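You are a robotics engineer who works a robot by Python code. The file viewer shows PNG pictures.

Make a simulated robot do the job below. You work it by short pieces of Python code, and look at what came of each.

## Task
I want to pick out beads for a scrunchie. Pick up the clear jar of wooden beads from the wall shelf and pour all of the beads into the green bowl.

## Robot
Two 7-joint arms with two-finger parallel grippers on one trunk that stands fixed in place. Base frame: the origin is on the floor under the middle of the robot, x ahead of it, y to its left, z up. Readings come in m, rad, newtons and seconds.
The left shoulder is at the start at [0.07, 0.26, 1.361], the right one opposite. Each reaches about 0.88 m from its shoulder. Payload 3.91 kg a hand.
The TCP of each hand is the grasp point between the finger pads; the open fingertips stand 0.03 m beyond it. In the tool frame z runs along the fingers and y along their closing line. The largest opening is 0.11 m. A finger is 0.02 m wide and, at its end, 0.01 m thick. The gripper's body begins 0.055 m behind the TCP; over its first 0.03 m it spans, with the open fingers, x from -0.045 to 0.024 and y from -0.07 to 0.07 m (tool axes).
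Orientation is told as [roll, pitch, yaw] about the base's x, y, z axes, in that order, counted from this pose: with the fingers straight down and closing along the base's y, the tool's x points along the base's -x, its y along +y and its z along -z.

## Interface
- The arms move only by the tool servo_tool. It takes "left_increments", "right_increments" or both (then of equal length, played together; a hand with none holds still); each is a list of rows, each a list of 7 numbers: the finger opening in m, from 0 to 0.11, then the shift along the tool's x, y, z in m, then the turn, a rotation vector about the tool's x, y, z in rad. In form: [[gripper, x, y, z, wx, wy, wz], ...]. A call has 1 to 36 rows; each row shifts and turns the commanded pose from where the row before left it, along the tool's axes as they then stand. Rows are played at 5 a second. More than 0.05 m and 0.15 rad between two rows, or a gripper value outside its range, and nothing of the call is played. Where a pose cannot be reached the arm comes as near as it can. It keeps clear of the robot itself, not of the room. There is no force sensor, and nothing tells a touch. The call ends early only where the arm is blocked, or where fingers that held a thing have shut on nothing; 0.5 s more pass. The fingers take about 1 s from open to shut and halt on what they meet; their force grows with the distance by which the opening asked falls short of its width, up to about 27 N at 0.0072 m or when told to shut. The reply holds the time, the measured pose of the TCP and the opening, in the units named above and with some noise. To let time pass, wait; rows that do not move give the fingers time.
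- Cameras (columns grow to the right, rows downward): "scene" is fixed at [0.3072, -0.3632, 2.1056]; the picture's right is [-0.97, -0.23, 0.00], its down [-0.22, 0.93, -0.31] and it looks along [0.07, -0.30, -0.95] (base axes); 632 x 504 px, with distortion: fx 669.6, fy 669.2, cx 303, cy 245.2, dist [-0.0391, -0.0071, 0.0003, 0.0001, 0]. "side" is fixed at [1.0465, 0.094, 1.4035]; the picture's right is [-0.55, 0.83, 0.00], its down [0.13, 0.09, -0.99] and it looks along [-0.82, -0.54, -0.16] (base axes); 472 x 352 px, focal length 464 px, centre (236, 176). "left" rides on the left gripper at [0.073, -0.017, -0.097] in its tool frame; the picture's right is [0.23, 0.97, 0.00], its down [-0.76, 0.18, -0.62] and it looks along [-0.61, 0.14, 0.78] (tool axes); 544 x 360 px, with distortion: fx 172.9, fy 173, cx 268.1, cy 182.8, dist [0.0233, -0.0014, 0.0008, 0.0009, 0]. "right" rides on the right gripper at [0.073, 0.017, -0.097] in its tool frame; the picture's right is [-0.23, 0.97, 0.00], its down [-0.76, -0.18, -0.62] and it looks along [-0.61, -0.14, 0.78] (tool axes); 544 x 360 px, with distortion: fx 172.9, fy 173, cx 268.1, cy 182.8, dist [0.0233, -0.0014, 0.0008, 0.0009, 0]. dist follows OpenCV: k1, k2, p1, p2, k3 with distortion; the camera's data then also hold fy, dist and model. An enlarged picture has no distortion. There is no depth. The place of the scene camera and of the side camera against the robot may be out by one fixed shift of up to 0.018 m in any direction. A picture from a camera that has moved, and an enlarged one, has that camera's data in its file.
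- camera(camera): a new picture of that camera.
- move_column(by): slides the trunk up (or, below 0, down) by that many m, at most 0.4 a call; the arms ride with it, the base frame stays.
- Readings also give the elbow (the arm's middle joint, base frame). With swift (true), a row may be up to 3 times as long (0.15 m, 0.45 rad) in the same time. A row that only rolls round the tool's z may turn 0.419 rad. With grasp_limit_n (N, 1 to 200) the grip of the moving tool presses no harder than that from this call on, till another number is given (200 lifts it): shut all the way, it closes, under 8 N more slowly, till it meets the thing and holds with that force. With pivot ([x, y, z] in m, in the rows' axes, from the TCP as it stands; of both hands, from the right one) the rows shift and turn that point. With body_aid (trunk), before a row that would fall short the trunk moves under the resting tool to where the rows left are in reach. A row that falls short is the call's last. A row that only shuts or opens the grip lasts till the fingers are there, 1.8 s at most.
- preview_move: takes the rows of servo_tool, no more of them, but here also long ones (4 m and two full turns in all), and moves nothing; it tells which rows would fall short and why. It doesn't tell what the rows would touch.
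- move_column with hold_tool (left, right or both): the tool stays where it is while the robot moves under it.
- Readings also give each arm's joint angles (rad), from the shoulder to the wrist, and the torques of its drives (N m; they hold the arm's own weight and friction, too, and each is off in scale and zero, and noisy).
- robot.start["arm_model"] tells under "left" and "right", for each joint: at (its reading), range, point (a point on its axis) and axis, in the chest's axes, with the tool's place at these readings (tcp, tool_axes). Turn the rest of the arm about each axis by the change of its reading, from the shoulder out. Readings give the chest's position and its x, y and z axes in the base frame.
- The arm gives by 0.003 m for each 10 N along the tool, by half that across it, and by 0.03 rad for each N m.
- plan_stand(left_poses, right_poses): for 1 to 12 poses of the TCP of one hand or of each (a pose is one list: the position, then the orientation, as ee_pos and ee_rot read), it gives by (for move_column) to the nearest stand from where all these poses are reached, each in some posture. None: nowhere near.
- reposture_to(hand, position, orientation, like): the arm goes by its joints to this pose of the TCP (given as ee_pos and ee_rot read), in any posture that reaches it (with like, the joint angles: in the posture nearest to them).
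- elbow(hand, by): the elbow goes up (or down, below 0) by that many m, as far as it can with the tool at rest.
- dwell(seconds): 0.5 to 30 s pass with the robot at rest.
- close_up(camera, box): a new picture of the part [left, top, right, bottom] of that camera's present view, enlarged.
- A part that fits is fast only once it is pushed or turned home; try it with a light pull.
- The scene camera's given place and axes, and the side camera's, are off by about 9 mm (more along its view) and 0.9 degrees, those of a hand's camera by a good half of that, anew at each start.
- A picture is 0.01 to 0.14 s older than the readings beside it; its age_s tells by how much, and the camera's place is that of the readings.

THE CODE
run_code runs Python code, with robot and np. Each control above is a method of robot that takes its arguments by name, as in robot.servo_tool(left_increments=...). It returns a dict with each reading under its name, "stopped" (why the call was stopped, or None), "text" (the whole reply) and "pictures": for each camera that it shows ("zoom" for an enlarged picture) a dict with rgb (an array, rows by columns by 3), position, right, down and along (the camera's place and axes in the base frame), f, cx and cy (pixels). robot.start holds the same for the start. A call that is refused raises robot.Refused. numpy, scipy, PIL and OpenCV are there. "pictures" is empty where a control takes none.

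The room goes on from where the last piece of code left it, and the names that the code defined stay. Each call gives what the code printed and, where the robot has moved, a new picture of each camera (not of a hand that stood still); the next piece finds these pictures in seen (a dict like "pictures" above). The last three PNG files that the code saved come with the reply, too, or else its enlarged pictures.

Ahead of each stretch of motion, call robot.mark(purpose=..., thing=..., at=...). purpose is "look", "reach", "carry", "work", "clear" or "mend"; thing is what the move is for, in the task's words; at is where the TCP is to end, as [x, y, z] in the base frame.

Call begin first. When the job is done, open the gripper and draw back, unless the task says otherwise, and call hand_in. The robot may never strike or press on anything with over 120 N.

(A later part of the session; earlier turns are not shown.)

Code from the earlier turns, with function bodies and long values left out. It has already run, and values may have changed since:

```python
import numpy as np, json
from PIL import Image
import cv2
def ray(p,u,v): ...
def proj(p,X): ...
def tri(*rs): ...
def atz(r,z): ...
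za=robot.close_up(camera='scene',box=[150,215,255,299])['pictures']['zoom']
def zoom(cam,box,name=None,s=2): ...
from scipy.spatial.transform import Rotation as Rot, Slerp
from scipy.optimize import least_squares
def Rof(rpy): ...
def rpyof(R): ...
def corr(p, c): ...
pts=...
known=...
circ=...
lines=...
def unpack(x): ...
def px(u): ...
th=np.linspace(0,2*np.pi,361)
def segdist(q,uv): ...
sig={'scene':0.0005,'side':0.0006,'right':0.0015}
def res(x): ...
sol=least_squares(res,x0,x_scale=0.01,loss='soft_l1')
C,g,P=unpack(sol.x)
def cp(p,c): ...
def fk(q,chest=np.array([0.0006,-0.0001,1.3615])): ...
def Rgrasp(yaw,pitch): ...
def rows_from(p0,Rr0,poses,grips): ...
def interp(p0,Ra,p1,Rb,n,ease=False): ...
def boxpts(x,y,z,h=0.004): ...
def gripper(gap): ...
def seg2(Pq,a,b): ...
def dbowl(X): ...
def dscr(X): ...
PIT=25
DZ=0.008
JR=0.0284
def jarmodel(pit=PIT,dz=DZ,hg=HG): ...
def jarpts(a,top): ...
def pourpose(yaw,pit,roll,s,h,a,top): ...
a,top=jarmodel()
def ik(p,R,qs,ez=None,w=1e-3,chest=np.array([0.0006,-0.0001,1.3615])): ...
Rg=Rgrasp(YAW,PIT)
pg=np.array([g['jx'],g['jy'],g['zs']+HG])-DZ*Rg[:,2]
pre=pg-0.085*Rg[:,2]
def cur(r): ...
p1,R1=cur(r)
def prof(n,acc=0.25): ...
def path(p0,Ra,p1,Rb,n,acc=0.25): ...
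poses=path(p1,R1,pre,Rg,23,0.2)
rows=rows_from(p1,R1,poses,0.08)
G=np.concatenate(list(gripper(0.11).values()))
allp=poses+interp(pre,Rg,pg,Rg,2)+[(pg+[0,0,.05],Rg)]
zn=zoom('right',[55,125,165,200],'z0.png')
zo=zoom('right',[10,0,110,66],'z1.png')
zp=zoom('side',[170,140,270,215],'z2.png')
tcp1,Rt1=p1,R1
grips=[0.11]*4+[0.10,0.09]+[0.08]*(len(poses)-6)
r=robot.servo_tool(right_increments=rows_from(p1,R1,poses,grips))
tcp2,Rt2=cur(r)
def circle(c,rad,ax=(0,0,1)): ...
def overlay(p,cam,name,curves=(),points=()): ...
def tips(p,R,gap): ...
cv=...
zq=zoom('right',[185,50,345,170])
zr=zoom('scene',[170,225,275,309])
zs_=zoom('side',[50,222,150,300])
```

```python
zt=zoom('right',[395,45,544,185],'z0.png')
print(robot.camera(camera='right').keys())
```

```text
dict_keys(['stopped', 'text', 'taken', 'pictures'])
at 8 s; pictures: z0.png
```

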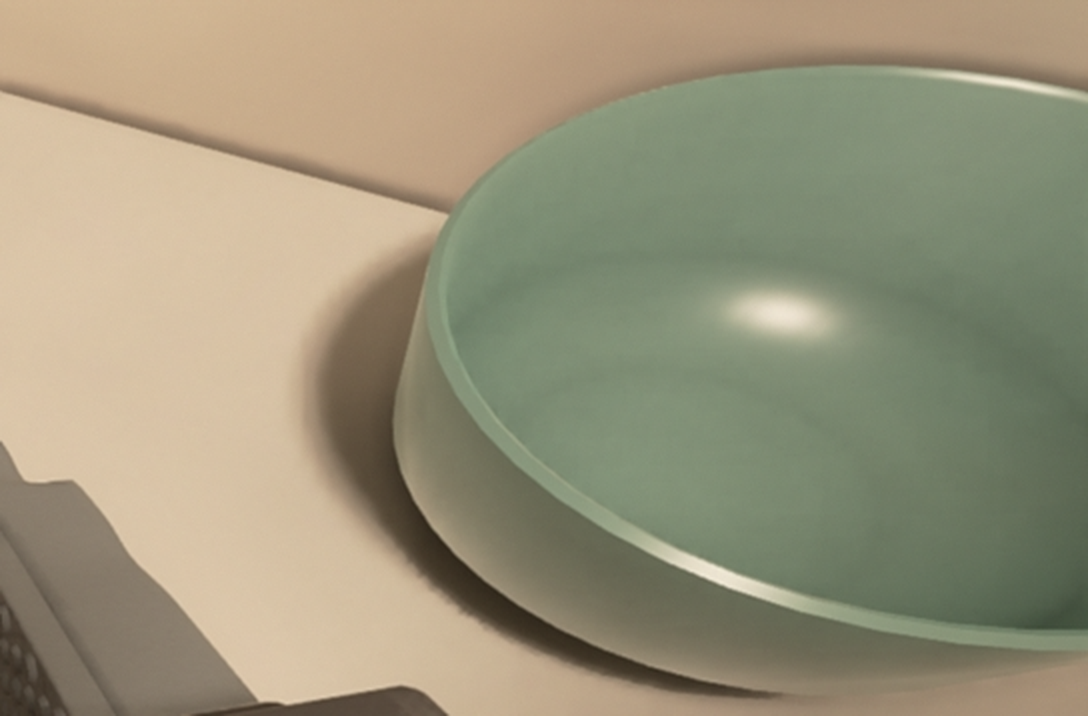

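```python
T2=tips(tcp2,Rt2,.08);T1=tips(tcp1,Rt1,.11)
known+=[('right',zq,845,460,T2[0]),('right',zq,245,597,T2[1]),('right',zq,854,600,T2[2]),
 ('scene',zr,853,498,T2[0]),('scene',zr,332,848,T2[1]),
 ('side',zs_,518,222,T2[0]),('side',zs_,559,296,T2[2]),('side',zs_,508,346,T2[1]),
 ('side',zp,183,569,T1[3]),('side',zp,238,555,T1[1]),('side',zp,603,640,T1[2])]
pts['yellow'].append(('right',zo,280,154));pts['red'].append(('right',zo,530,51))
circ['jt'].append(('right',zq,[(545,50),(400,92),(307,215),(677,135),(640,72),(560,280),(640,213),(420,311)]))
circ['jb'].append(('right',zq,[(570,644),(723,520),(690,598),(490,617)]))
circ['bt']+=[('right',zt,[(850,64),(660,87),(500,162),(427,290),(480,425),(700,583),(1000,650)]),('right',zn,[(119,260),(290,124),(600,204),(871,530),(690,665),(400,592)])]
lines['back']+=[('right',zt,[(0,92),(445,213)]),('right',zq,[(650,2),(1088,121)]),('right',zn,[(78,0),(213,135),(742,662)])]
sig['right']=0.0025
sol=least_squares(res,sol.x,x_scale=0.01,loss='soft_l1')
C,g,P=unpack(sol.x)
cov=np.linalg.inv(sol.jac.T@sol.jac);sd=np.sqrt(np.diag(cov))
print(sol.cost,len(sol.fun),np.abs(sol.fun).max());print(C)
for (k,v),s in zip(g.items(),sd[18:]):print(k,round(v,4),round(s,4))
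cv=[circle([g['jx'],g['jy'],g['jzt']],g['jr']),circle([g['jx'],g['jy'],g['zs']],g['jrb']),circle([g['bx'],g['by'],g['bz']],g['br'])]
overlay(zq,'right','z0.png',cv,T2);overlay(zr,'scene','z1.png',cv,T2);overlay(zs_,'side','z2.png',cv,T2)
```

```text
29.91223333070713 215 2.485782889378736
{'scene': array([ 0.    , -0.0058, -0.0182, -0.0062,  0.0213,  0.0092]), 'side': array([-0.0021, -0.0021, -0.0024, -0.0147, -0.0069, -0.0054]), 'right': array([ 0.0009,  0.0061,  0.0018, -0.0091, -0.0005,  0.0067])}
jx 0.518 0.0005
jy -0.6374 0.0006
jzt 1.1149 0.0006
jr 0.0285 0.0003
zs 1.0303 0.0009
bx 0.3508 0.0007
by -0.7388 0.0009
bz 1.0756 0.0008
br 0.0578 0.0003
yb -0.7972 0.0012
yf -0.5574 0.0019
sl 0.0013 0.004
jrb 0.0281 0.0005
sx 0.001 0.0053
sy -0.0021 0.0049
sz 0.0039 0.0049
at 8 s; pictures: z0.png, z1.png, z2.png
```

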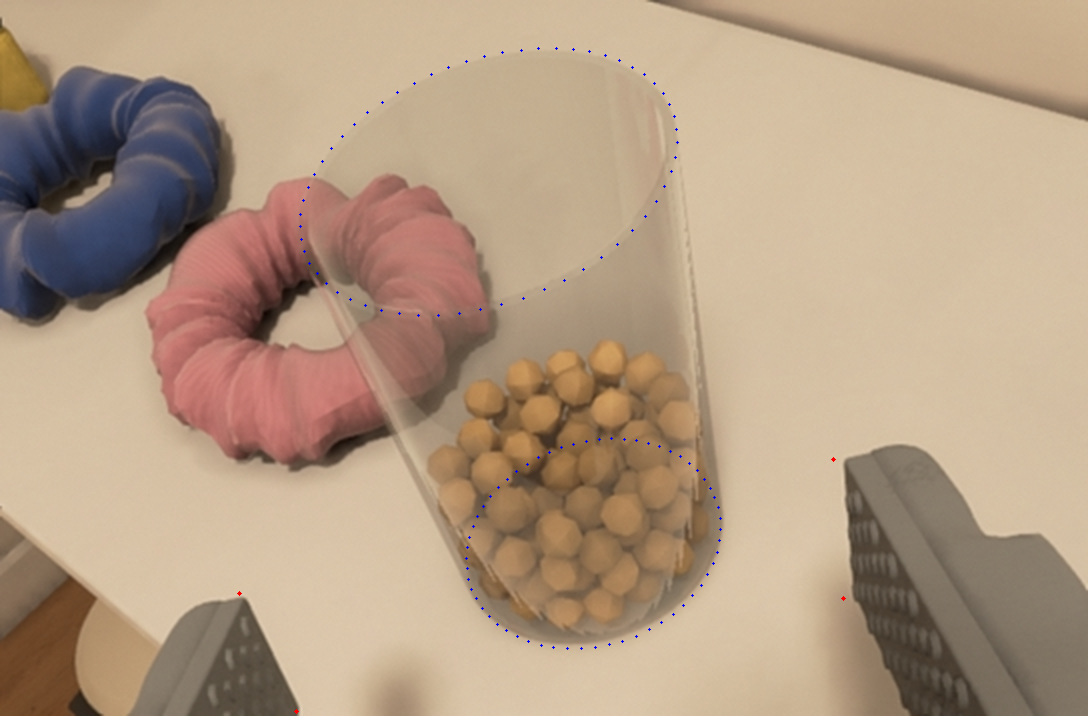

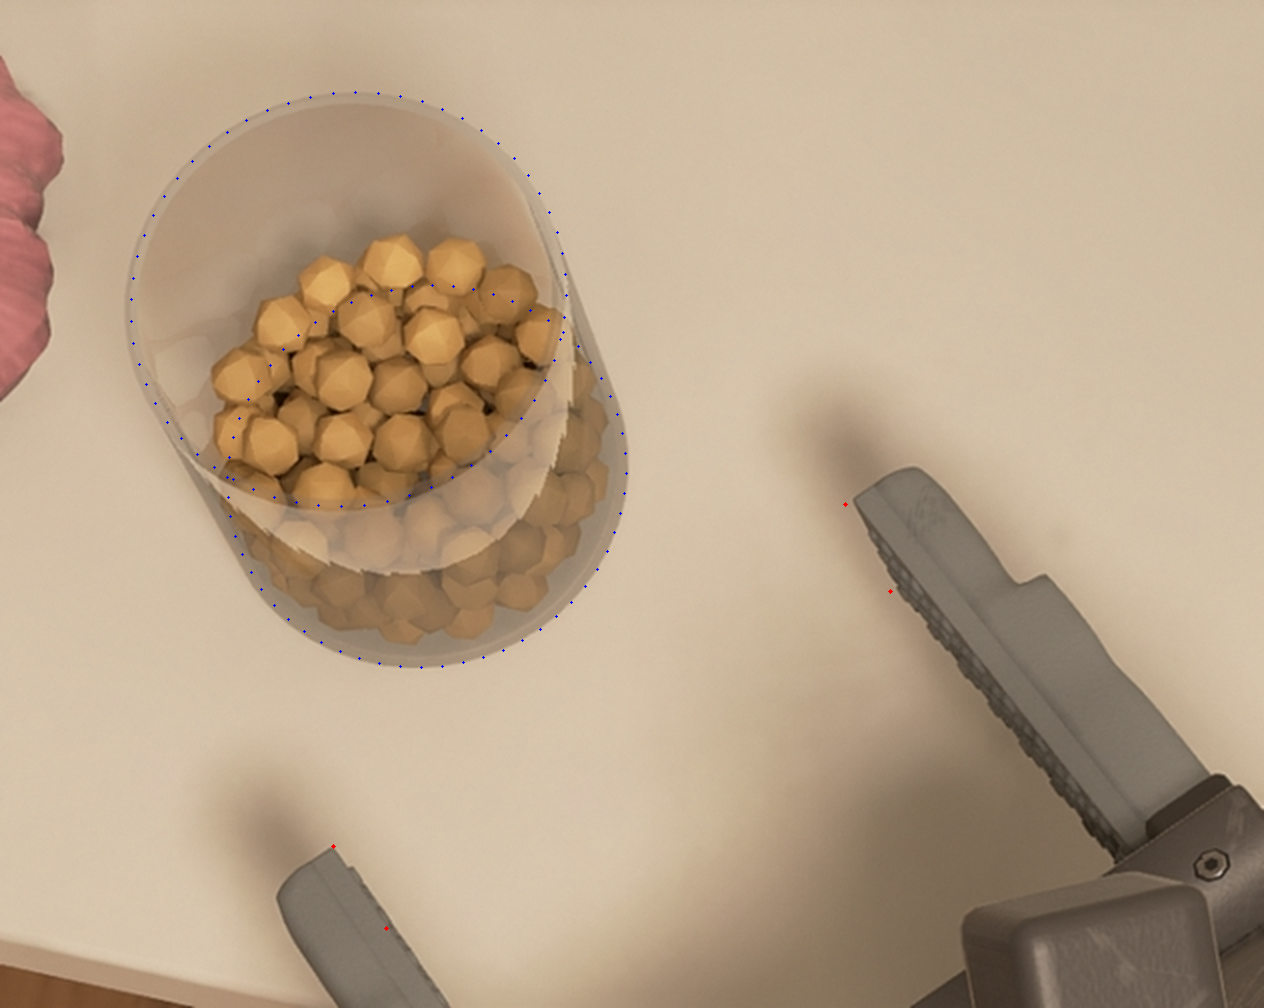

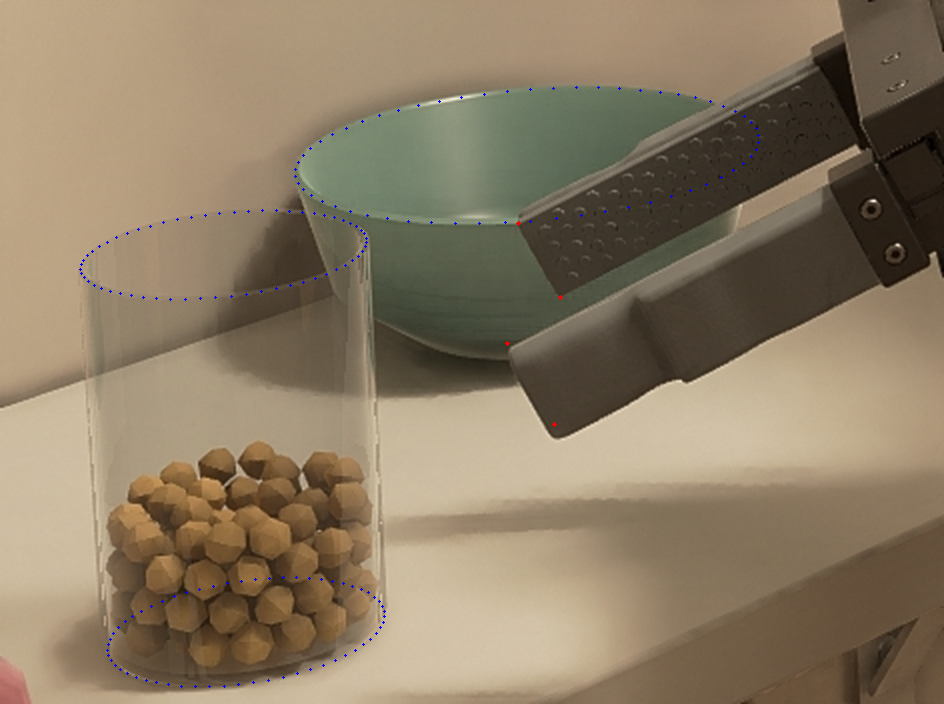

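```python
JH=g['jzt']-g['zs'];JR=0.0286;HG=0.029
pg=np.array([g['jx'],g['jy'],g['zs']+HG])-DZ*Rg[:,2];print(pg)
robot.mark(purpose='reach',thing='clear jar of wooden beads',at=[float(v) for v in pg])
poses=path(pre,Rg,pg,Rg,9,0.35)
r=robot.servo_tool(right_increments=rows_from(pre,Rg,poses,0.08));print(r['right_ee_pos'],r['right_ee_rot'],r['stopped'])
if r['stopped'] is None and np.linalg.norm(np.array(r['right_ee_pos'])-pg)<0.004:
    r=robot.servo_tool(right_increments=[[0,0,0,0,0,0,0]],grasp_limit_n=20);print(r['text'])
zu=zoom('side',[30,222,150,312],'z0.png');zv=zoom('scene',[150,215,255,299],'z1.png')
```

```text
[ 0.5126 -0.6326  1.0627]
[0.5118, -0.6345, 1.0598] [-0.005, 1.134, 2.403] None
clock: 11.5
left_ee_pos: [0.3853, -0.028, 1.207]
left_ee_rot: [0.001, 0.0, 0.0]
left_finger_gap: 0.11
left_joint angles: [2.541, -0.033, -1.838, 1.759, -1.025, 0.89, -2.796]
left_joint torques: [14.91, 7.68, 4.15, -5.04, -0.03, -0.06, 0.05]
left_elbow: [0.2922, 0.2188, 1.4962]
right_ee_pos: [0.5121, -0.6347, 1.0599]
right_ee_rot: [-0.006, 1.132, 2.403]
right_finger_gap: 0.0563
right_joint angles: [-0.449, 1.967, 0.126, 2.044, -0.775, -0.937, -0.353]
right_joint torques: [15.63, 17.07, 7.42, -2.66, 0.52, -1.14, -0.09]
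right_elbow: [0.1614, -0.6072, 1.3147]
right joints allow a turn about the tool's z of: [3.491, -2.967]
trunk travel left (down, up): [-0.701, 0.239]
chest position: [0.0004, 0.0002, 1.1913]
chest axes: [[1.0, 0.0, -0.0002], [0.0, 1.0, 0.0004], [0.0002, -0.0004, 1.0]]
at 11 s; pictures: scene, right, side, z0.png, z1.png
```

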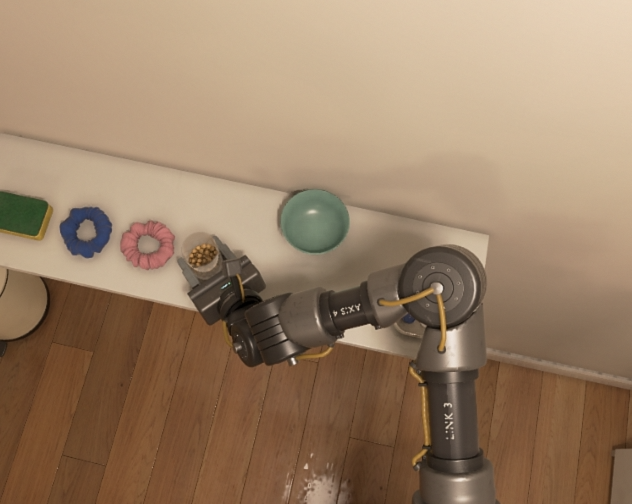

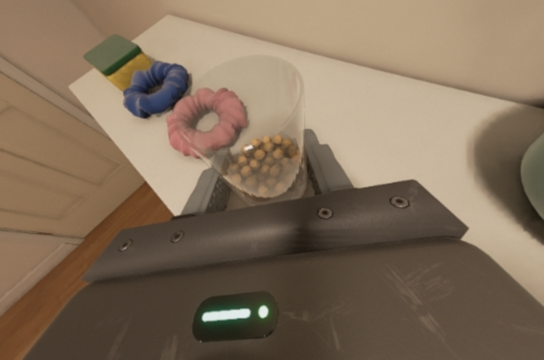

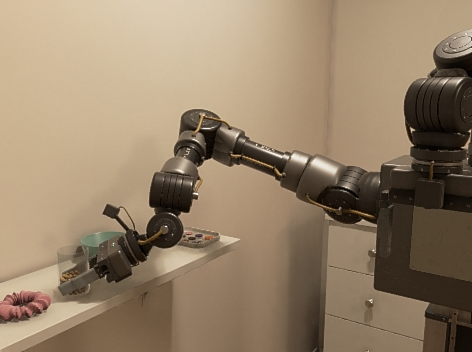

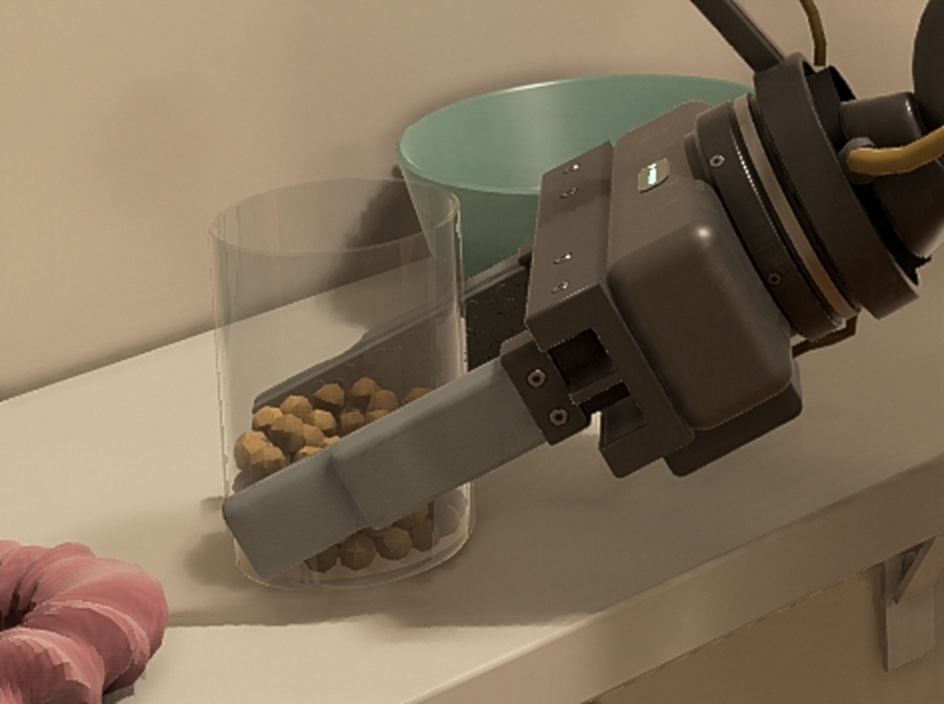

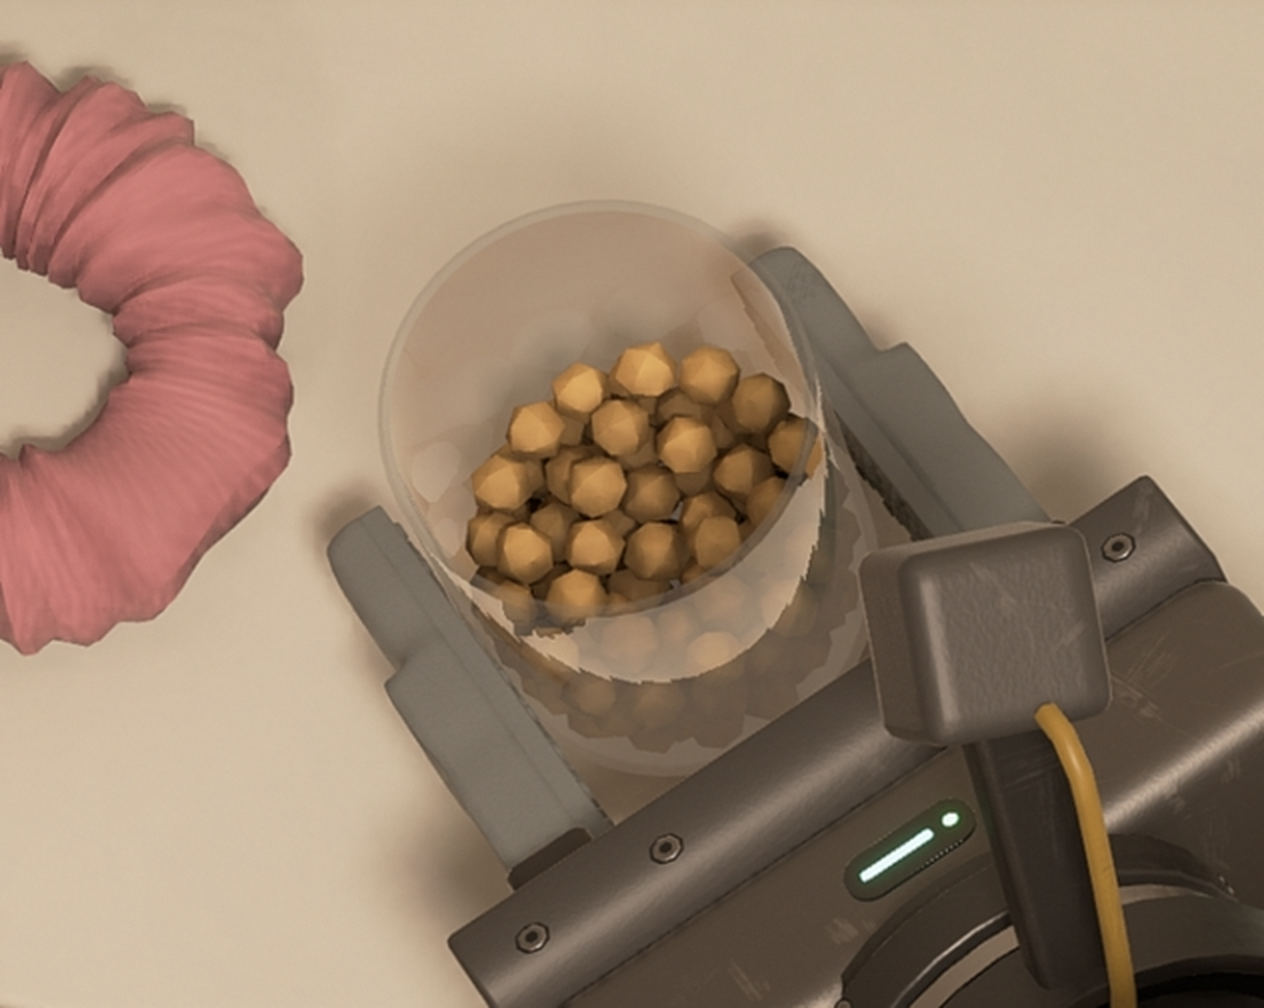

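```python
pG,RG=cur(r)
jt=atz(ray(cp(zv,'scene'),601/2,409/2),g['jzt']);jt0=atz(ray(cp(za,'scene'),588.5/2,421.5/2),g['jzt'])
jtop=np.array([g['jx'],g['jy'],g['jzt']])+jt-jt0
a=RG.T@[0,0,1.];top=RG.T@(jtop-pG);print(jtop,a,top)
M=gripper(0.057);M['j']=jarpts(a,top)
PY=-45
def clear(p,R): return {k:round(float(min(dbowl(v@R.T+p).min(),(v@R.T+p)[:,2].min()-g['zs'],(v@R.T+p)[:,1].min()-g['yb'])),4) for k,v in M.items()}
for roll in (55,60,70,75,80,85,90,95,100,105,110,120,130,140):
    out=[]
    for s in (0.018,0.022,0.026):
        for h in np.arange(0.08,-0.02,-0.001):
            p,R,t,az=pourpose(PY,PIT,roll,s,h,a,top);cl=clear(p,R)
            if min(cl.values())<0.006:break
        out.append((s,float(round(h+.001,3)),min(cl,key=cl.get)))
    print(roll,round(t),round(az),out)
pe,Re,t,az=pourpose(PY,PIT,60,0.025,0.05,a,top)
n=18;ss=prof(n,0.3);w=Rot.from_matrix(RG.T@Re).as_rotvec()
c1=pG+[0,0,0.07];c2=pe+[0.04,0.03,0.012]
poses=[]
for s in ss:
    p=(1-s)**3*pG+3*s*(1-s)**2*c1+3*s*s*(1-s)*c2+s**3*pe
    u=np.clip((s-0.15)/0.85,0,1);u=u**1.3
    poses.append((p,RG@Rot.from_rotvec(w*u).as_matrix()))
rows=rows_from(pG,RG,poses,0.0)
print(np.linalg.norm(np.array(rows)[:,4:],axis=1).max(),np.linalg.norm(np.array(rows)[:,1:4],axis=1).max())
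cls=[min(clear(*q).values()) for q in poses];print(cls)
pv=robot.preview_move(right_increments=rows)['text'];print(pv)
if pv=='every row is in reach' and min(cls[2:])>0.006:
    robot.mark(purpose='carry',thing='clear jar of wooden beads',at=[float(v) for v in pe])
    r=robot.servo_tool(right_increments=rows);print(r['text'],pe,rpyof(Re))
    def look():
        p,R=cur(r)
        cv=[circle(p+R@top,JR,R@a),circle(p+R@(top-a*JH),JR,R@a),circle([g['bx'],g['by'],g['bz']],g['br'])]
        global L0,L1,L2
        L0=zoom('side',[50,185,160,275]);overlay(L0,'side','z0.png',cv)
        L1=zoom('scene',[230,165,360,270]);overlay(L1,'scene','z1.png',cv)
        L2=zoom('right',[160,10,460,210]);overlay(L2,'right','z2.png',cv)
        A=R@a;d=A*[1,1,0];d/=np.linalg.norm(d);t=np.arccos(A[2]);lip=p+R@top+JR*(d*np.cos(t)-np.array([0,0,np.sin(t)]))
        print('tilt',np.degrees(t),'lip-bowl',lip-[g['bx'],g['by'],g['bz']],clear(p,R))
    look()
```

```text
[ 0.5169 -0.6394  1.1149] [ 0.9053 -0.0025 -0.4248] [ 0.0526  0.0002 -0.0173]
55 49 -148 [(0.018, 0.058, 'f'), (0.022, 0.055, 'f'), (0.026, 0.051, 'f')]
60 54 -149 [(0.018, 0.053, 'f'), (0.022, 0.05, 'f'), (0.026, 0.046, 'f')]
70 62 -152 [(0.018, 0.042, 'f'), (0.022, 0.039, 'f'), (0.026, 0.036, 'f')]
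75 67 -153 [(0.018, 0.036, 'f'), (0.022, 0.035, 'f'), (0.026, 0.02, 'j')]
80 71 -155 [(0.018, 0.032, 'f'), (0.022, 0.026, 'f'), (0.026, 0.017, 'j')]
85 75 -156 [(0.018, 0.027, 'f'), (0.022, 0.016, 'j'), (0.026, 0.015, 'j')]
90 80 -158 [(0.018, 0.014, 'j'), (0.022, 0.013, 'j'), (0.026, 0.012, 'j')]
95 84 -160 [(0.018, 0.011, 'j'), (0.022, 0.01, 'j'), (0.026, 0.01, 'j')]
100 88 -162 [(0.018, 0.008, 'j'), (0.022, 0.008, 'j'), (0.026, 0.008, 'j')]
105 92 -164 [(0.018, 0.005, 'j'), (0.022, 0.005, 'j'), (0.026, 0.005, 'j')]
110 96 -166 [(0.018, 0.003, 'j'), (0.022, 0.003, 'j'), (0.026, 0.003, 'j')]
120 103 -171 [(0.018, -0.003, 'j'), (0.022, -0.002, 'j'), (0.026, -0.001, 'j')]
130 110 -177 [(0.018, -0.007, 'j'), (0.022, -0.006, 'j'), (0.026, -0.004, 'j')]
140 117 176 [(0.018, -0.012, 'j'), (0.022, -0.01, 'j'), (0.026, -0.008, 'j')]
0.11804124348207554 0.011677396398112693
[0.0015, 0.006, 0.013, 0.0218, 0.0314, 0.0398, 0.0458, 0.0499, 0.0523, 0.0533, 0.0493, 0.0402, 0.0307, 0.0227, 0.0168, 0.0127, 0.0096, 0.0087]
every row is in reach
clock: 16.1
left_ee_pos: [0.3852, -0.0281, 1.2071]
left_ee_rot: [0.001, 0.0, 0.0]
left_finger_gap: 0.11
left_joint angles: [2.541, -0.033, -1.838, 1.759, -1.025, 0.89, -2.796]
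left_joint torques: [14.66, 7.46, 4.12, -5.01, -0.03, -0.07, 0.04]
left_elbow: [0.2922, 0.2188, 1.4962]
right_ee_pos: [0.4236, -0.6864, 1.119]
right_ee_rot: [-1.078, 0.478, 1.027]
right_finger_gap: 0.0563
right_joint angles: [0.515, 1.918, -0.574, 2.15, -0.885, -0.817, 0.508]
right_joint torques: [6.58, 18.3, 8.38, -2.69, 0.73, -1.01, -0.02]
right_elbow: [0.0378, -0.6233, 1.3022]
right joints allow a turn about the tool's z of: [2.443, -3.665]
trunk travel left (down, up): [-0.701, 0.239]
chest position: [0.0004, 0.0001, 1.1913]
chest axes: [[1.0, 0.0, -0.0001], [0.0, 1.0, 0.0004], [0.0001, -0.0004, 1.0]] [ 0.4222 -0.6881  1.1176] [-1.0769  0.4703  1.0247]
tilt 53.35316053019152 lip-bowl [0.0228 0.0147 0.0518] {'f': 0.011, 'b': 0.0281, 'c': 0.0745, 'w': 0.0942, 'j': 0.0236}
at 16 s; pictures: scene, right, side, z0.png, z1.png, z2.png
```

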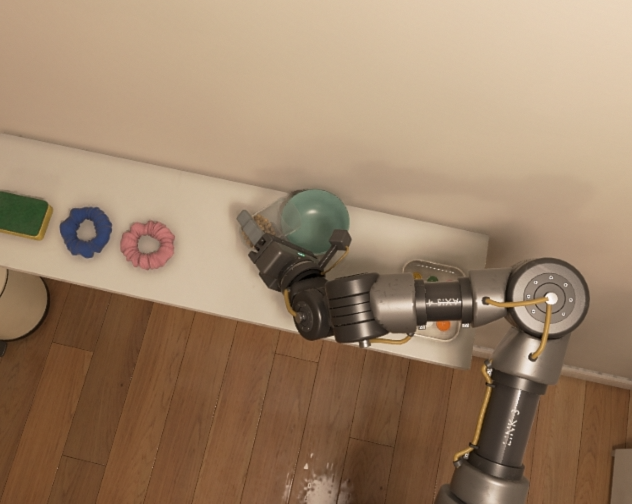

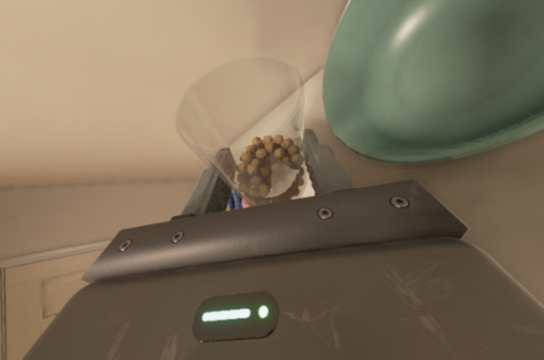

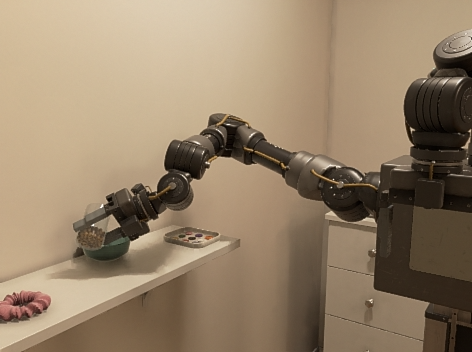

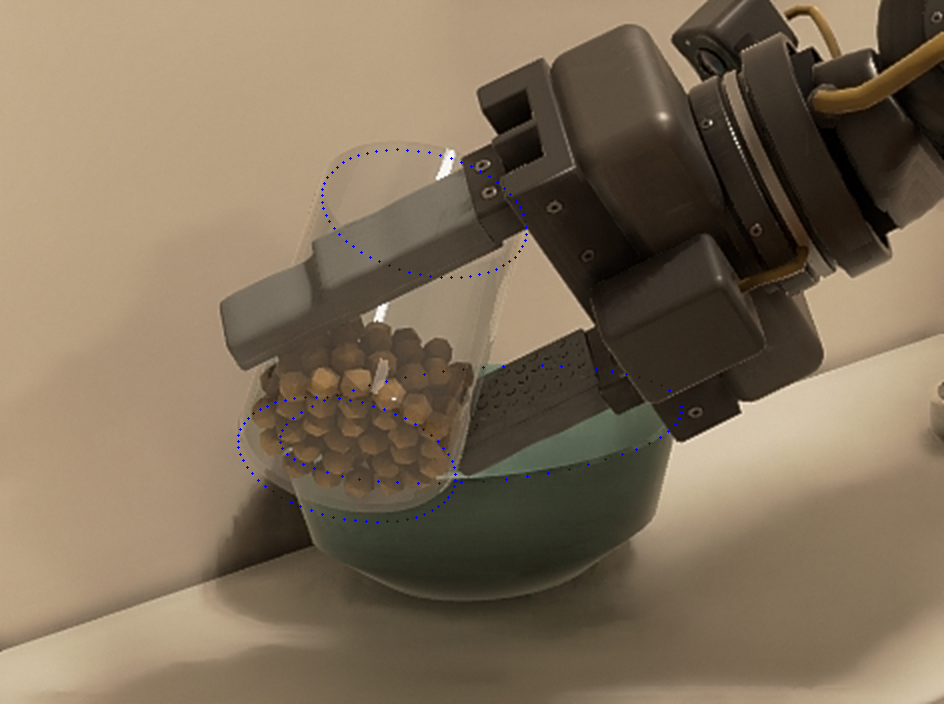

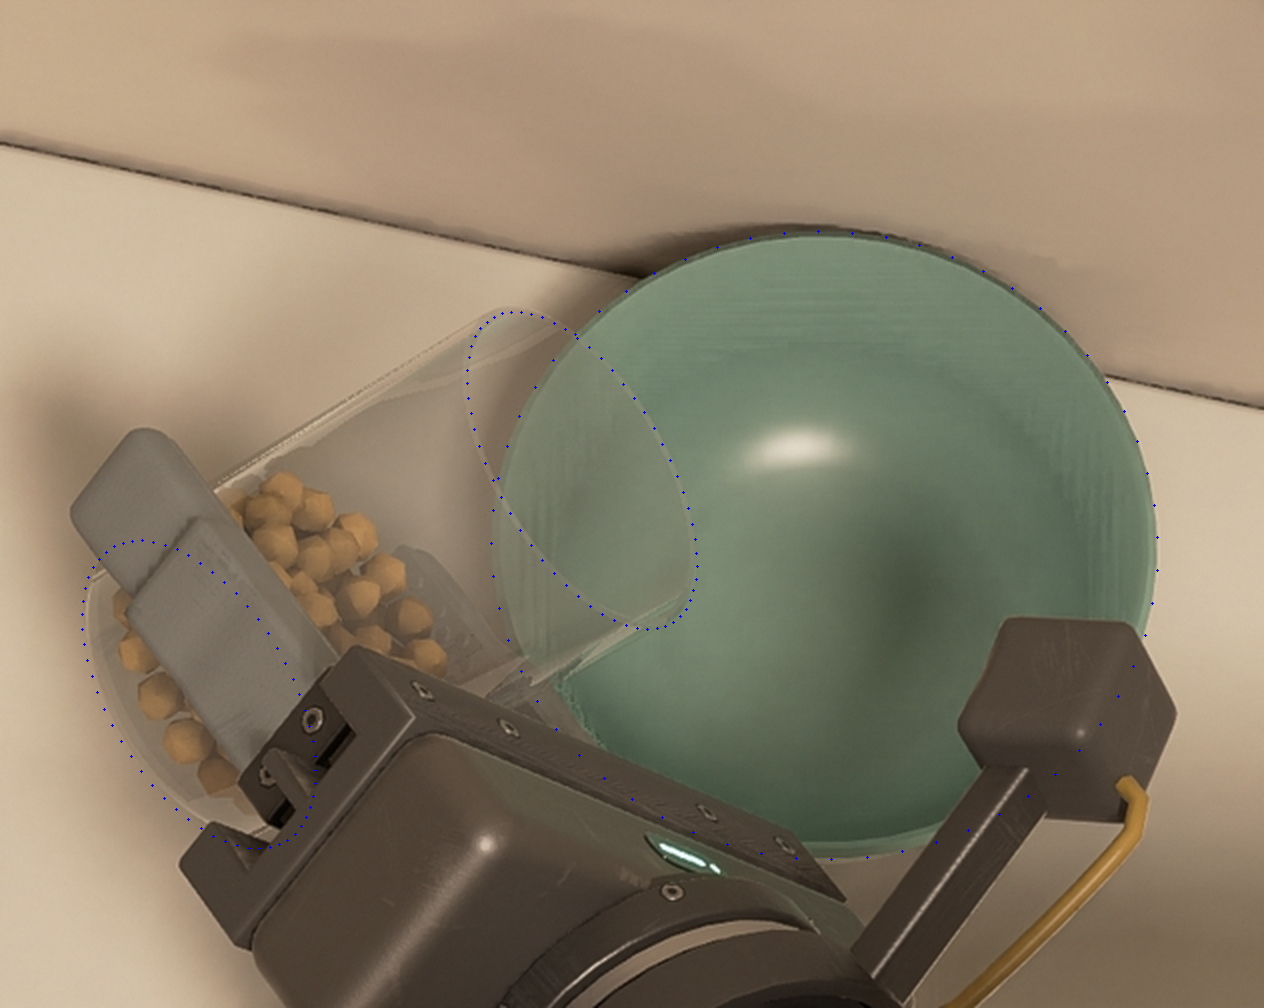

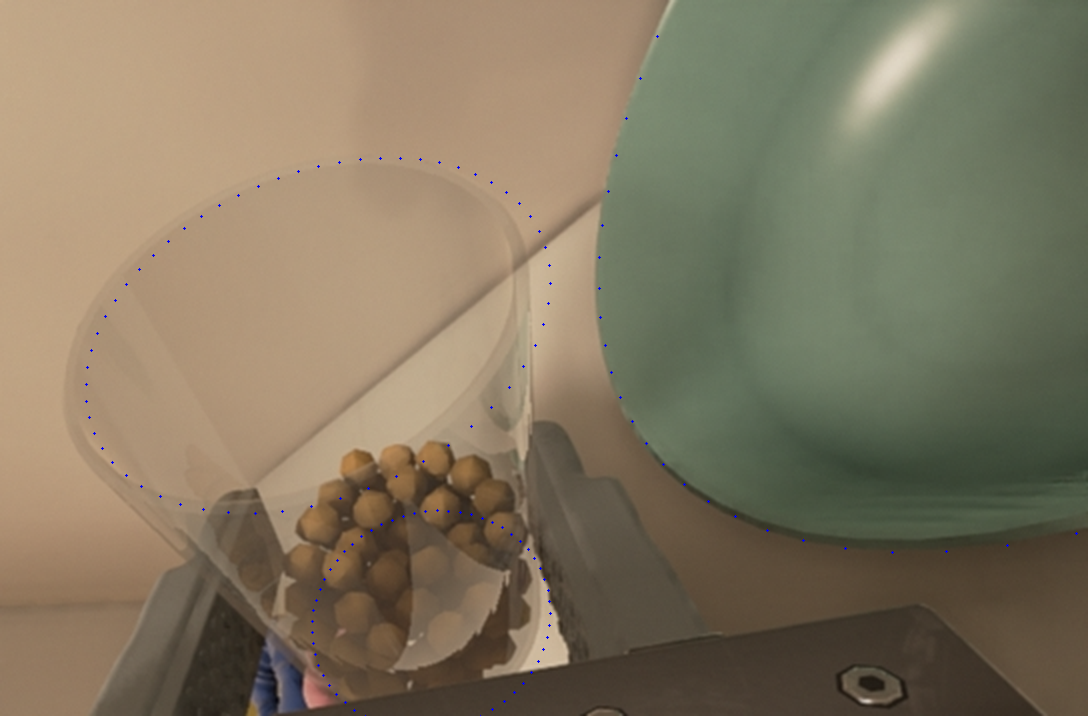

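```python
tab=np.array([(60,.025,.05),(70,.024,.038),(80,.023,.026),(90,.022,.0145),(100,.022,.008),(110,.022,.003),(120,.022,-.001),(130,.022,-.003),(140,.022,-.004),(150,.022,-.004)])
def pp(roll,dh=0,ds=0): return pourpose(PY,PIT,roll,np.interp(roll,tab[:,0],tab[:,1])+ds,np.interp(roll,tab[:,0],tab[:,2])+dh,a,top)[:2]
cmd=(pe,Re)
def go(poses,grip=0.0):
    global cmd,r
    r=robot.servo_tool(right_increments=rows_from(*cmd,poses,grip));cmd=poses[-1]
    p,R=cur(r);print(r['clock'],r['stopped'],'err',p-cmd[0],Rot.from_matrix(R@cmd[1].T).as_rotvec(),'gap',r['right_finger_gap'],r['right_joint angles'])
steps=np.r_[0.8,1.4,np.linspace(1.8,0.7,24)];rolls=60+np.cumsum(steps);print(rolls[-1])
poses=[pp(x) for x in rolls];print([min(clear(*q).values()) for q in poses])
robot.mark(purpose='work',thing='pour the beads into the green bowl',at=[float(v) for v in pp(125)[0]])
go(poses);roll=rolls[-1];look()
```

```text
92.2
[0.0086, 0.0086, 0.0084, 0.0078, 0.0071, 0.0065, 0.006, 0.0058, 0.0057, 0.0058, 0.0061, 0.0064, 0.0068, 0.0072, 0.0076, 0.0079, 0.0083, 0.0086, 0.0088, 0.0091, 0.009, 0.0085, 0.0079, 0.0078, 0.0078, 0.0077]
21.6 None err [0.0007 0.0001 0.0015] [-0.0068  0.0029  0.0027] gap 0.0566 [0.604, 1.899, -0.679, 2.1, -0.81, -0.801, 0.967]
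tilt 81.05610828062174 lip-bowl [0.0212 0.0079 0.0149] {'f': 0.0108, 'b': 0.0163, 'c': 0.0355, 'w': 0.0782, 'j': 0.0094}
at 22 s; pictures: scene, right, side, z0.png, z1.png, z2.png
```

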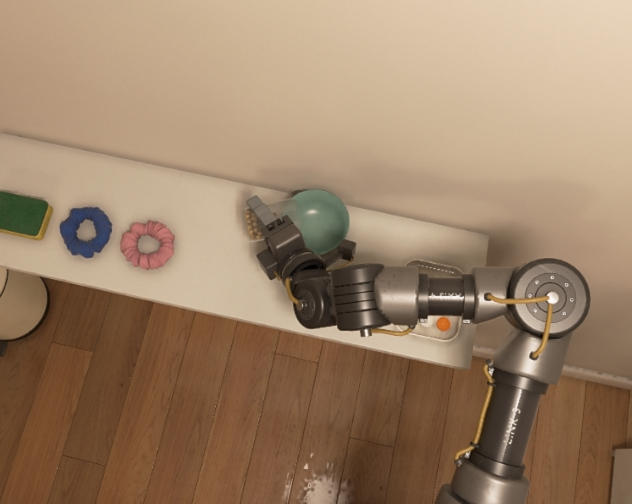

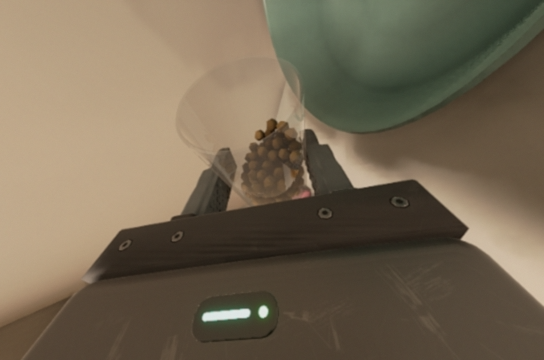

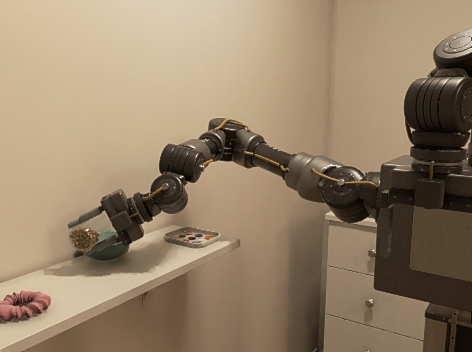

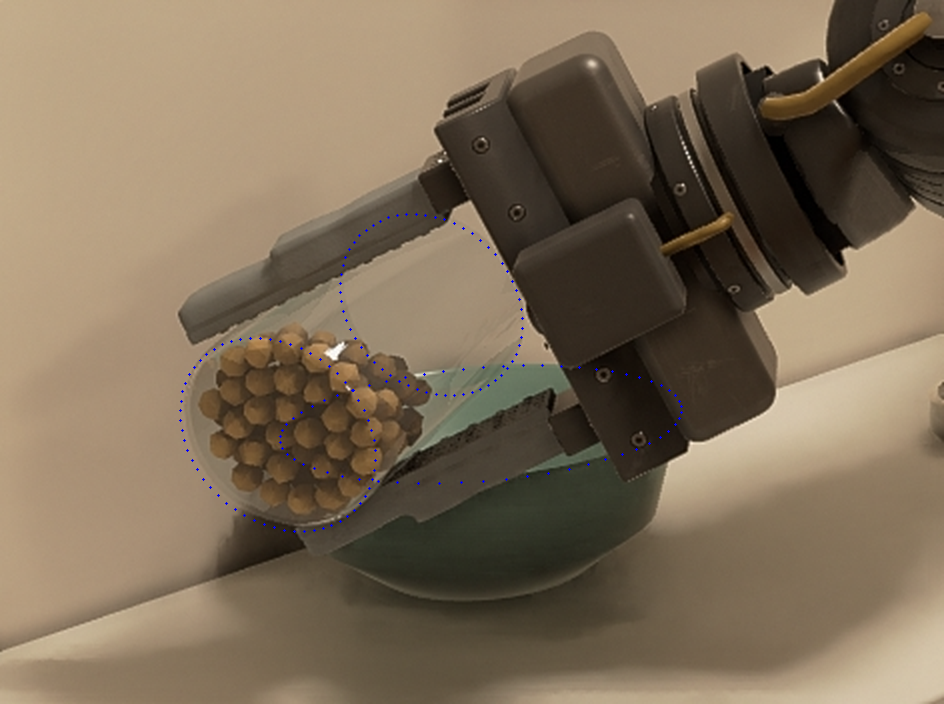

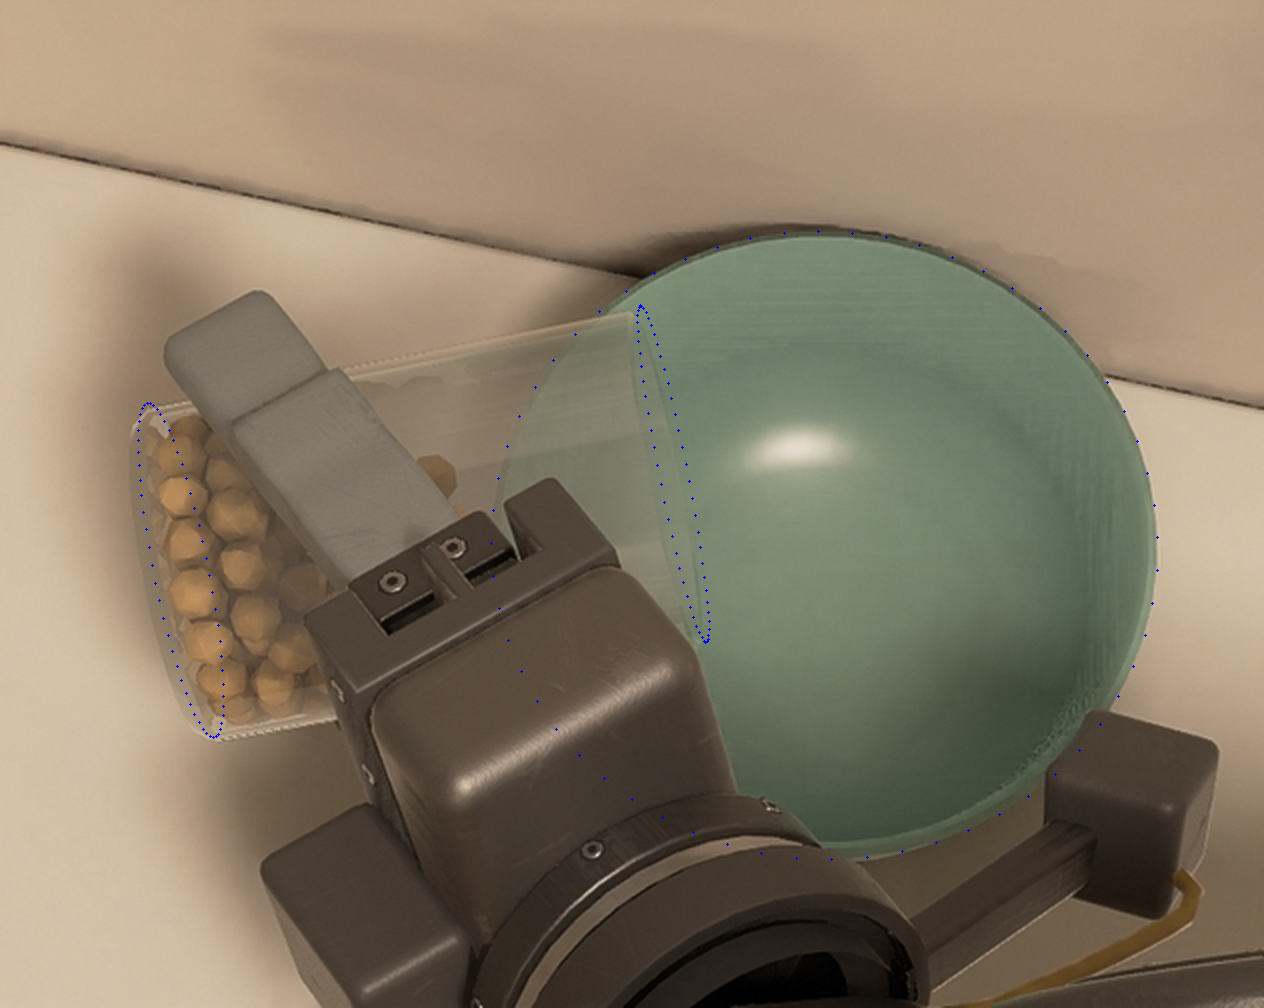

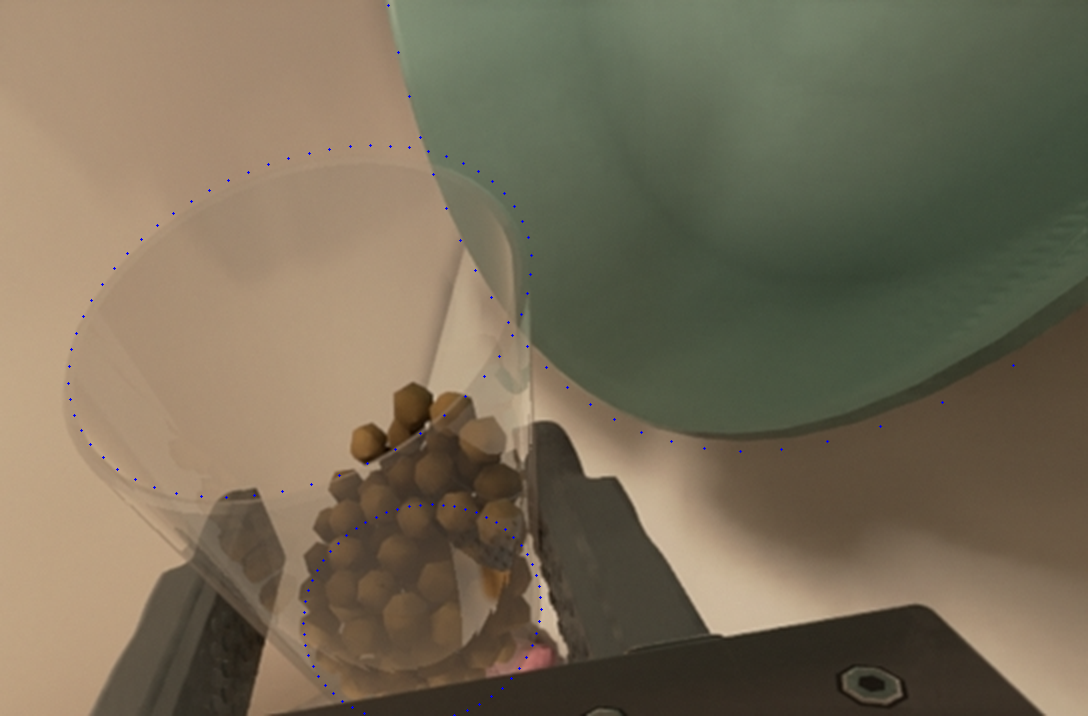

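```python
for x in range(95,165,5):
    p,R,t,az=pourpose(PY,PIT,x,np.interp(x,tab[:,0],tab[:,1]),np.interp(x,tab[:,0],tab[:,2]),a,top);print(x,round(t),round(az),clear(p,R))
def lippose(R,s,h):
    A=R@a;d=A*[1,1,0];d/=np.linalg.norm(d);t=np.arccos(A[2])
    low=d*np.cos(t)-np.array([0,0,np.sin(t)])
    return np.array([g['bx'],g['by'],g['bz']+h])-s*d-JR*low-R@top,R
def jarR(tilt,az,spin):
    # jar axis at tilt/az ; spin = angle by which the fingers' cross direction dips about the jar's axis
    t,z_,sp=np.radians([tilt,az,spin]);d=np.array([np.cos(z_),np.sin(z_),0]);A=d*np.sin(t)+[0,0,np.cos(t)]
    n=np.array([-np.sin(z_),np.cos(z_),0]);low=d*np.cos(t)-[0,0,np.sin(t)]
    e=n*np.cos(sp)+low*np.sin(sp)
    et=np.array([0,0,1.])-a*a[2];et/=np.linalg.norm(et)
    return np.stack([A,e,np.cross(A,e)],1)@np.stack([a,et,np.cross(a,et)],1).T
def jarang(R):
    A=R@a;t=np.arccos(A[2]);z_=np.arctan2(A[1],A[0]);d=np.array([np.cos(z_),np.sin(z_),0]);n=np.array([-np.sin(z_),np.cos(z_),0]);low=d*np.cos(t)-[0,0,np.sin(t)]
    return np.degrees([t,z_,np.arctan2(R[:,2]@low,R[:,2]@n)])
print(jarang(cmd[1]),jarang(pp(130)[1]))
for t,h in ((90,.007),(100,.001),(110,-.003),(120,-.005),(130,-.005),(140,-.005)):
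    for sp in (25,35,45,55):
        p,R=lippose(jarR(t,-163,sp),0.022,h);print(t,sp,round(np.degrees(np.arcsin(-R[2,2]))),clear(p,R))
```

```text
95 84 -160 {'f': 0.0113, 'b': 0.0168, 'c': 0.0314, 'w': 0.0768, 'j': 0.0074}
100 88 -162 {'f': 0.0125, 'b': 0.0178, 'c': 0.0269, 'w': 0.0758, 'j': 0.0067}
105 92 -164 {'f': 0.0136, 'b': 0.019, 'c': 0.0235, 'w': 0.0752, 'j': 0.0066}
110 96 -166 {'f': 0.0145, 'b': 0.0199, 'c': 0.0209, 'w': 0.0743, 'j': 0.0065}
115 100 -169 {'f': 0.0154, 'b': 0.0211, 'c': 0.0195, 'w': 0.0738, 'j': 0.0068}
120 103 -171 {'f': 0.0163, 'b': 0.0222, 'c': 0.0187, 'w': 0.0733, 'j': 0.007}
125 107 -174 {'f': 0.0176, 'b': 0.0239, 'c': 0.0185, 'w': 0.0736, 'j': 0.0082}
130 110 -177 {'f': 0.0171, 'b': 0.0258, 'c': 0.0184, 'w': 0.0736, 'j': 0.0092}
135 114 179 {'f': 0.0127, 'b': 0.0281, 'c': 0.0184, 'w': 0.074, 'j': 0.0106}
140 117 176 {'f': 0.0086, 'b': 0.0306, 'c': 0.0184, 'w': 0.0745, 'j': 0.0119}
145 119 172 {'f': 0.0047, 'b': 0.0336, 'c': 0.0187, 'w': 0.0752, 'j': 0.0135}
150 122 167 {'f': 0.0011, 'b': 0.0364, 'c': 0.019, 'w': 0.0758, 'j': 0.0132}
155 124 163 {'f': -0.0022, 'b': 0.0339, 'c': 0.0192, 'w': 0.0764, 'j': 0.0082}
160 126 158 {'f': -0.006, 'b': 0.0299, 'c': 0.0195, 'w': 0.0769, 'j': 0.0033}
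[  81.3522 -158.7804   23.6305] [ 110.2464 -177.1929   42.1202]
90 25 22 {'f': 0.0123, 'b': 0.0161, 'c': 0.0226, 'w': 0.0725, 'j': 0.007}
90 35 31 {'f': 0.0154, 'b': 0.0254, 'c': 0.0317, 'w': 0.0842, 'j': 0.007}
90 45 40 {'f': 0.0184, 'b': 0.0356, 'c': 0.0405, 'w': 0.096, 'j': 0.007}
90 55 48 {'f': 0.0211, 'b': 0.0442, 'c': 0.0492, 'w': 0.0918, 'j': 0.007}
100 25 18 {'f': 0.0129, 'b': 0.0141, 'c': 0.0135, 'w': 0.0648, 'j': 0.0071}
100 35 26 {'f': 0.016, 'b': 0.0224, 'c': 0.0203, 'w': 0.0752, 'j': 0.0071}
100 45 34 {'f': 0.019, 'b': 0.0316, 'c': 0.0275, 'w': 0.0859, 'j': 0.0071}
100 55 41 {'f': 0.0217, 'b': 0.039, 'c': 0.0347, 'w': 0.085, 'j': 0.0071}
110 25 12 {'f': 0.0134, 'b': 0.0125, 'c': 0.0101, 'w': 0.0584, 'j': 0.009}
110 35 20 {'f': 0.0166, 'b': 0.02, 'c': 0.0148, 'w': 0.0672, 'j': 0.009}
110 45 27 {'f': 0.0199, 'b': 0.0283, 'c': 0.0199, 'w': 0.0764, 'j': 0.0091}
110 55 33 {'f': 0.0227, 'b': 0.0338, 'c': 0.0251, 'w': 0.0785, 'j': 0.009}
120 25 7 {'f': 0.0148, 'b': 0.0113, 'c': 0.0085, 'w': 0.0536, 'j': 0.013}
120 35 14 {'f': 0.0183, 'b': 0.0182, 'c': 0.0116, 'w': 0.0605, 'j': 0.013}
120 45 20 {'f': 0.0218, 'b': 0.0259, 'c': 0.0152, 'w': 0.0679, 'j': 0.013}
120 55 25 {'f': 0.0248, 'b': 0.0289, 'c': 0.0186, 'w': 0.0725, 'j': 0.013}
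130 25 1 {'f': 0.0185, 'b': 0.0112, 'c': -0.0004, 'w': 0.0403, 'j': 0.0183}
130 35 7 {'f': 0.0222, 'b': 0.0175, 'c': 0.007, 'w': 0.0552, 'j': 0.0183}
130 45 13 {'f': 0.0257, 'b': 0.0245, 'c': 0.0125, 'w': 0.0607, 'j': 0.0184}
130 55 17 {'f': 0.0282, 'b': 0.0243, 'c': 0.0148, 'w': 0.066, 'j': 0.0183}
140 25 -5 {'f': 0.0218, 'b': 0.0108, 'c': -0.014, 'w': 0.0175, 'j': 0.0231}
140 35 0 {'f': 0.0248, 'b': 0.0166, 'c': -0.0042, 'w': 0.0406, 'j': 0.0231}
140 45 5 {'f': 0.0242, 'b': 0.0226, 'c': 0.0022, 'w': 0.0545, 'j': 0.0231}
140 55 9 {'f': 0.025, 'b': 0.0203, 'c': 0.0086, 'w': 0.058, 'j': 0.0231}
at 22 s; pictures: none, as the robot has not moved
```

```python
t0,az0,sp0=jarang(cmd[1])
tb=np.array([(t0,az0,sp0,.022,.0131),(90,-161,30,.022,.0065),(100,-164,38,.022,.0005),(110,-167,46,.022,-.004),(120,-170,52,.022,-.006),(130,-173,57,.022,-.006),(140,-176,60,.022,-.004)])
def pq(t,dh=0,ds=0):
    az,sp,s,h=[np.interp(t,tb[:,0],tb[:,i]) for i in range(1,5)]
    return lippose(jarR(t,az,sp),s+ds,h+dh)
print(robot.preview_move(right_increments=rows_from(*cmd,[pq(t) for t in range(85,141,5)],0.0))['text'])
poses=[pq(t) for t in np.linspace(t0,105,33)[1:]];cls=[min(clear(*q).values()) for q in poses];print(min(cls))
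assert min(cls)>0.005
go(poses);look()
```

```text
every row is in reach
0.0065
28.5 None err [ 0.0011  0.0015 -0.0001] [-0.0012  0.0019  0.0013] gap 0.0566 [0.784, 1.99, -0.89, 2.037, -0.588, -0.524, 1.278]
tilt 104.87753689242625 lip-bowl [ 0.0223  0.0069 -0.0018] {'f': 0.0195, 'b': 0.0277, 'c': 0.0212, 'w': 0.078, 'j': 0.0068}
at 29 s; pictures: scene, right, side, z0.png, z1.png, z2.png
```

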